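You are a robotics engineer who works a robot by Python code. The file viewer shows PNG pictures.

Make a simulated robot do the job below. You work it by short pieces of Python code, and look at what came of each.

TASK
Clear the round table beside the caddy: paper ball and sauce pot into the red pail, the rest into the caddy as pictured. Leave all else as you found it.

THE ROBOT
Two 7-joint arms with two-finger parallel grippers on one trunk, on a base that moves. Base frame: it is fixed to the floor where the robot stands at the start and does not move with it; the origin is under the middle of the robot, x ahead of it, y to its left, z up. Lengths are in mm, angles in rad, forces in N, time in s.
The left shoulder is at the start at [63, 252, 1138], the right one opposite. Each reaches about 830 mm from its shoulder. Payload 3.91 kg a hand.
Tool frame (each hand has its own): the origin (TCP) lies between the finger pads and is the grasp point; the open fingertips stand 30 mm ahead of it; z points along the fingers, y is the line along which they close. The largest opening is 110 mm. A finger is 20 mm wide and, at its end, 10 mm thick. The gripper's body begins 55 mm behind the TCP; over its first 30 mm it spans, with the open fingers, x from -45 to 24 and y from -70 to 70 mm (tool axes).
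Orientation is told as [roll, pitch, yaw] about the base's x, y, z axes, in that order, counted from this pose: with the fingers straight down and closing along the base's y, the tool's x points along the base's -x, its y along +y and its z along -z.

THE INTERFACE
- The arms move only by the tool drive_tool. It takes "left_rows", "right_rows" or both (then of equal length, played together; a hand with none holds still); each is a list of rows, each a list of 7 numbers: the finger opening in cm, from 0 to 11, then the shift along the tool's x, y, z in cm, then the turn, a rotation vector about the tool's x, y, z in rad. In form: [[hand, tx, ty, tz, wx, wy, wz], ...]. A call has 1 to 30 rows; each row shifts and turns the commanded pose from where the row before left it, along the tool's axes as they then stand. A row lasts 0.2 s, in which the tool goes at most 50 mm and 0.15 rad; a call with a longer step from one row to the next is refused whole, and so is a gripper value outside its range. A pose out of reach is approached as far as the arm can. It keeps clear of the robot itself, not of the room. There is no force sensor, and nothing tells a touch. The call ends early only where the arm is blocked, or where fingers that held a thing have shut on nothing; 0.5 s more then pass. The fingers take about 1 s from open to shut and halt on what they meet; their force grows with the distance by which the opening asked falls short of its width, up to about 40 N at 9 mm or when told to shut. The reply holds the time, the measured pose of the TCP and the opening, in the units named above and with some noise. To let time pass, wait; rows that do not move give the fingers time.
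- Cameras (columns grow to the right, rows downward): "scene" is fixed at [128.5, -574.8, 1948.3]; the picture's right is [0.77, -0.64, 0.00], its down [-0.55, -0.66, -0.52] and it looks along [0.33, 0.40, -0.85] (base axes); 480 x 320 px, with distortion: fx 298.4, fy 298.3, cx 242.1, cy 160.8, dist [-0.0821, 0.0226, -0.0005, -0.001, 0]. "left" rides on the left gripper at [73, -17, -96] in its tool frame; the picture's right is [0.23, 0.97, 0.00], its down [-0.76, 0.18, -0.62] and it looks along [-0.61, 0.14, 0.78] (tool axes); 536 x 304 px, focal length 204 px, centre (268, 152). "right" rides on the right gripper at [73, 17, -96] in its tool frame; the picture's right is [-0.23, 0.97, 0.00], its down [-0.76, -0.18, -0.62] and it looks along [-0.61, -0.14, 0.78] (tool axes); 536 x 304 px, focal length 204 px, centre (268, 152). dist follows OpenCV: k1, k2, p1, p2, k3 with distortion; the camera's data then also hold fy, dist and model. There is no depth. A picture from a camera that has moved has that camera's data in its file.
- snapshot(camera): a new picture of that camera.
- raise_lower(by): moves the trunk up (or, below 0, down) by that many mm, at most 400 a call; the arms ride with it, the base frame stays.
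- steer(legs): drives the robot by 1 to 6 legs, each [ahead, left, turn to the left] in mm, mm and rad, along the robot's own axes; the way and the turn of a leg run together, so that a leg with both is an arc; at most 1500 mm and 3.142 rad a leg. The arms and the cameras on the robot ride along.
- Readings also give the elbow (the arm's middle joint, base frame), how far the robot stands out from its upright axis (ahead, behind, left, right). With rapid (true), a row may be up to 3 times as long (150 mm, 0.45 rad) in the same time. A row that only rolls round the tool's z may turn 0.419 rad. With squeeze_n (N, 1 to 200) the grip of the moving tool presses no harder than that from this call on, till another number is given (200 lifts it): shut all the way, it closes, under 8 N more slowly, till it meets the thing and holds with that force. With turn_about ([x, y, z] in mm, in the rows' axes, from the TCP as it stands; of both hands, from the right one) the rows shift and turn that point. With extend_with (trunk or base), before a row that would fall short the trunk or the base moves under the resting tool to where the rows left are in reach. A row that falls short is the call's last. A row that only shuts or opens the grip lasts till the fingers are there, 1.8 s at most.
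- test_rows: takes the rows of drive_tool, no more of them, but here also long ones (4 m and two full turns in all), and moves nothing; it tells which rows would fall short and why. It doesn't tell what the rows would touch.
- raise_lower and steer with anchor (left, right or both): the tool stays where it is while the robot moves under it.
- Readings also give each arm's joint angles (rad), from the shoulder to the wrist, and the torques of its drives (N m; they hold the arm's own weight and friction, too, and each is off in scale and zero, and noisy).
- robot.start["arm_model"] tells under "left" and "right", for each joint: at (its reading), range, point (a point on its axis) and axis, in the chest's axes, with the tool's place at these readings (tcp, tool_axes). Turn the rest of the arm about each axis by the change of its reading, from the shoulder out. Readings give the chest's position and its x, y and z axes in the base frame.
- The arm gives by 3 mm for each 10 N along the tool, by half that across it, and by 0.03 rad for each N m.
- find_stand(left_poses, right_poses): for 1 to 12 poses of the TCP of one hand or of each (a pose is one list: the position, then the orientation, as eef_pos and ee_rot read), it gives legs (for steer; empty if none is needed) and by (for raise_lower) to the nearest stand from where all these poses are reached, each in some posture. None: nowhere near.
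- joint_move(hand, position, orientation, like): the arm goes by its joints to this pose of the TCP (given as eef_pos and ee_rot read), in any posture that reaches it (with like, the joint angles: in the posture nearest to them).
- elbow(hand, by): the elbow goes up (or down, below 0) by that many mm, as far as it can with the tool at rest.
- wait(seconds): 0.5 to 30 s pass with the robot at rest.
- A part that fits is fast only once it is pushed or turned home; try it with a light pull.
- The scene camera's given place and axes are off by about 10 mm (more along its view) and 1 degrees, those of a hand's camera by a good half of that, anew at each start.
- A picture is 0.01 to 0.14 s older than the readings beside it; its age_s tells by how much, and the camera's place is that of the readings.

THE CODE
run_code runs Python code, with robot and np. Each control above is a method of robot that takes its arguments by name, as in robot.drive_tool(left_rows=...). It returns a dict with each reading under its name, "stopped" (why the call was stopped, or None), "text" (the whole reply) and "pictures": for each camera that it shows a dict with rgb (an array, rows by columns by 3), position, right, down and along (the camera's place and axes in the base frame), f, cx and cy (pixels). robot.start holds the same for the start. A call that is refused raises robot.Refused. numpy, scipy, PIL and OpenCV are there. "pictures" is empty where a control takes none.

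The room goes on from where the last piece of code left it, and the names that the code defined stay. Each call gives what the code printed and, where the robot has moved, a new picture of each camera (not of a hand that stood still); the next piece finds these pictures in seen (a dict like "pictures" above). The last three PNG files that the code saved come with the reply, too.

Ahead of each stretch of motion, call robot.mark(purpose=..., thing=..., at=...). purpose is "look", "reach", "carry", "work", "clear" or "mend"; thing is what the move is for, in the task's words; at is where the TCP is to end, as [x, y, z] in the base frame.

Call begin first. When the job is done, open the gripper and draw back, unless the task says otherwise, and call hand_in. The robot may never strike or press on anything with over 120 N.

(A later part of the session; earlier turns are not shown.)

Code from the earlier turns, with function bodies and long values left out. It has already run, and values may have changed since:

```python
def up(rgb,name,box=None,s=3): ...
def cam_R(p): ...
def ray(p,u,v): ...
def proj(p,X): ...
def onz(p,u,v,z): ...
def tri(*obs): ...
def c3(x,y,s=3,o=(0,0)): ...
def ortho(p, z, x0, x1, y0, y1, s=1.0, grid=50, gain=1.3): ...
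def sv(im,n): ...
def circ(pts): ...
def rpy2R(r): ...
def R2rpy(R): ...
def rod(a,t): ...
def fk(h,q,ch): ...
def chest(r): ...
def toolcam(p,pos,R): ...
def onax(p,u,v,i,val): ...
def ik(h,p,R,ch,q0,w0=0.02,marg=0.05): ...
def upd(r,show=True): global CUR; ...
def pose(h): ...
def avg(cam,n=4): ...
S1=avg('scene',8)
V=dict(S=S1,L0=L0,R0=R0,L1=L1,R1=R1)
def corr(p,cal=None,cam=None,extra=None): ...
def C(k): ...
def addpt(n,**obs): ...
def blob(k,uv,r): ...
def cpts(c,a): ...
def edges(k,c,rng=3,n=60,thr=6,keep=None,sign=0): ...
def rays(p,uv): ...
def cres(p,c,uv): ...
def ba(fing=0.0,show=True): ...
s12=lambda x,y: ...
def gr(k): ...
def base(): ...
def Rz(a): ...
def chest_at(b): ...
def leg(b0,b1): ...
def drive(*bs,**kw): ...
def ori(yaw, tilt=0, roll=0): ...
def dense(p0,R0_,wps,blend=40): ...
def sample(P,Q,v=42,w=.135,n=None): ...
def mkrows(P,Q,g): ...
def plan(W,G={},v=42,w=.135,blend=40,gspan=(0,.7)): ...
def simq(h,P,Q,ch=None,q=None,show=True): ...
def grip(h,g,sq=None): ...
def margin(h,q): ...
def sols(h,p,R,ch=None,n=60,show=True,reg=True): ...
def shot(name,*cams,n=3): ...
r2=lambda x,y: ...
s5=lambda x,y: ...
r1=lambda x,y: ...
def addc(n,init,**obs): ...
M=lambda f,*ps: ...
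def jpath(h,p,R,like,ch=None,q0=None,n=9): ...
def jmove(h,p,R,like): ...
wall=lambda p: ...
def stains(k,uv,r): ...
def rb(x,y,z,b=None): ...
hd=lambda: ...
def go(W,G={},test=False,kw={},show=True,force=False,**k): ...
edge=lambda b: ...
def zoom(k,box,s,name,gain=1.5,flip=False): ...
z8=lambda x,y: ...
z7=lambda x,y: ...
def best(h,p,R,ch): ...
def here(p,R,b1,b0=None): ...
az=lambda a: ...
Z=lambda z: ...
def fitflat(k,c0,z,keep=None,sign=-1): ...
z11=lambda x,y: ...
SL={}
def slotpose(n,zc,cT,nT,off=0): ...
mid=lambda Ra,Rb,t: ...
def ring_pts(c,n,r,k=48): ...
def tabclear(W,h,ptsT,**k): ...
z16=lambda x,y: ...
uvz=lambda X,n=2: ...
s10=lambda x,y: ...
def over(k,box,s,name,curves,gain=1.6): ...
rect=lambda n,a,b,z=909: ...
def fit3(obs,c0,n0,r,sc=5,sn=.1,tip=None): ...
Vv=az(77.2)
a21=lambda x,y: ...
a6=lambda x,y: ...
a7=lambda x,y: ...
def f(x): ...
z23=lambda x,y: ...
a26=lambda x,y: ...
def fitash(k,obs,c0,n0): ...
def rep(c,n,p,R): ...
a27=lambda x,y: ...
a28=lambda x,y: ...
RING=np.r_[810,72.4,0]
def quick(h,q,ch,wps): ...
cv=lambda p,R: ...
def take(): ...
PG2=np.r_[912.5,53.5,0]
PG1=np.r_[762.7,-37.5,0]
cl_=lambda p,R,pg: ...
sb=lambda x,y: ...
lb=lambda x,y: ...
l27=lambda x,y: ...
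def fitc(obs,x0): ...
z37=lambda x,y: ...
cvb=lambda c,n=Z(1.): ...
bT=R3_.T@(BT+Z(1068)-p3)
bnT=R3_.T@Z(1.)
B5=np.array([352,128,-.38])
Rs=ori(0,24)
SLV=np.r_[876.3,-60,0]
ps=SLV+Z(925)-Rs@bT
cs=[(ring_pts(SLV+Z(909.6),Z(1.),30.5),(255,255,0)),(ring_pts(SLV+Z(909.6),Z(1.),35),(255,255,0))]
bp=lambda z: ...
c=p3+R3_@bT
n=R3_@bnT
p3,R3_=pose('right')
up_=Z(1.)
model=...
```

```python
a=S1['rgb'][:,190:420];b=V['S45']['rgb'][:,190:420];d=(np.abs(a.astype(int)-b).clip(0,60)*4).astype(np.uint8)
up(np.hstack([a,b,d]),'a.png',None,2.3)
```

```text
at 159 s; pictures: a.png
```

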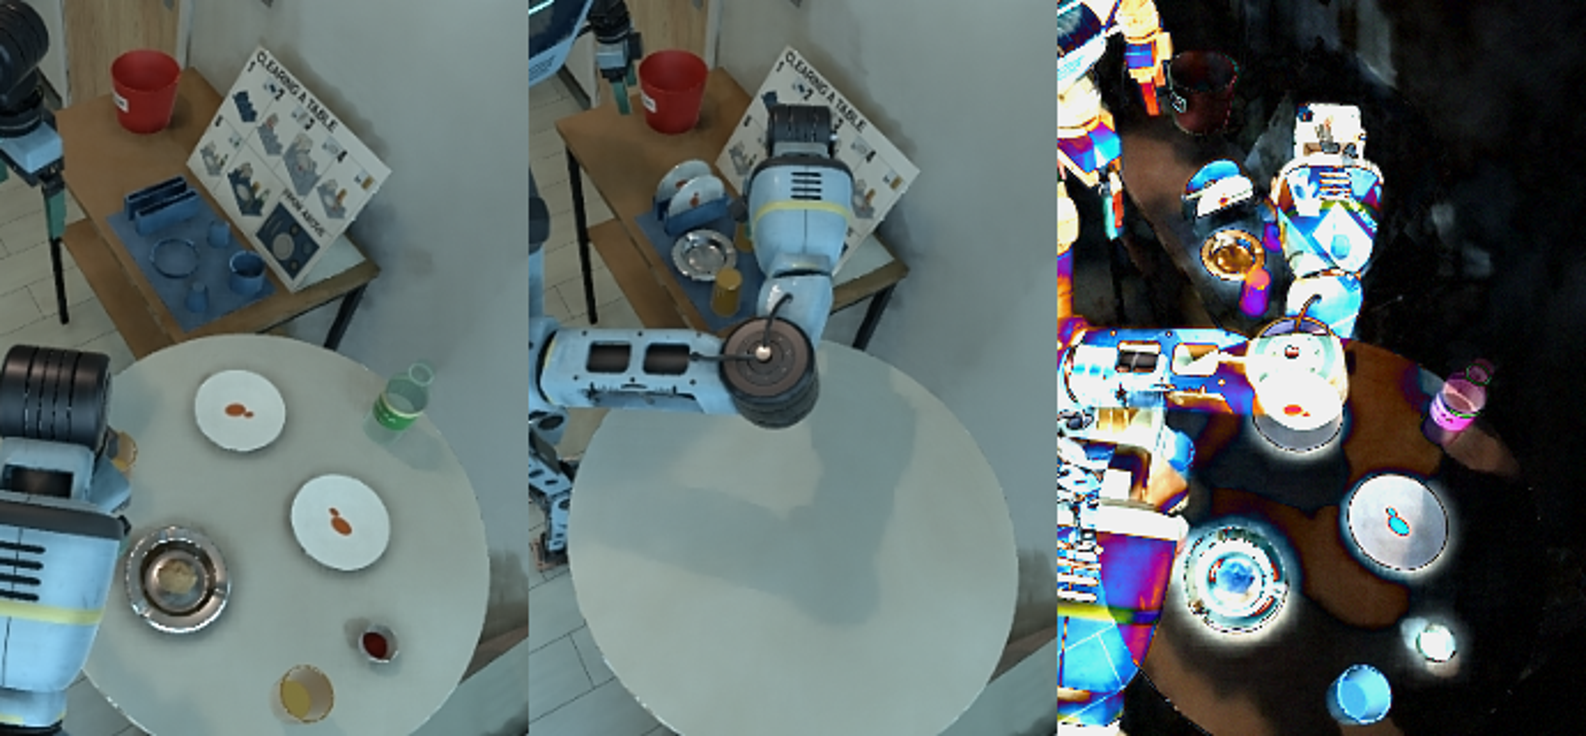

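```python
def red(im):
    x=im[15:62,232:275].astype(float);w=np.clip((x[...,0]/(x[...,1]+5)-1.6)/.8,0,1);Y,X=np.mgrid[15:62,232:275];return (w*X).sum()/w.sum(),(w*Y).sum()/w.sum()
for n_,im in(('start',S1['rgb']),('end',V['S45']['rgb'])):print(n_,onz(C('S'),*red(im),915))
over('L45',(360,40,520,175),6,'a.png',[(ring_pts(np.array([1062,460.5,977.6]),up_,79.5),(0,255,0)),(ring_pts(np.array([1062,460.5,850]),up_,64.5),(0,255,0))],1.5)
```

```text
start [1071.241  467.406  915.   ]
end [1069.502  468.797  915.   ]
at 159 s; pictures: a.png
```

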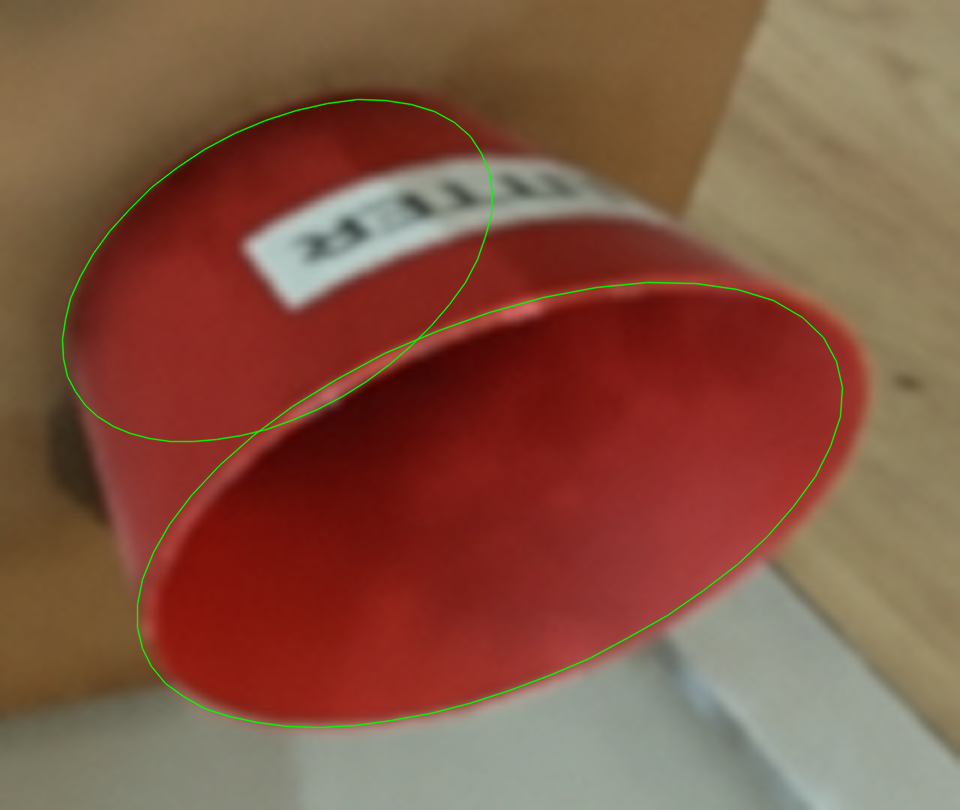

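Request:
hand_in()

```text
Handed in.
```

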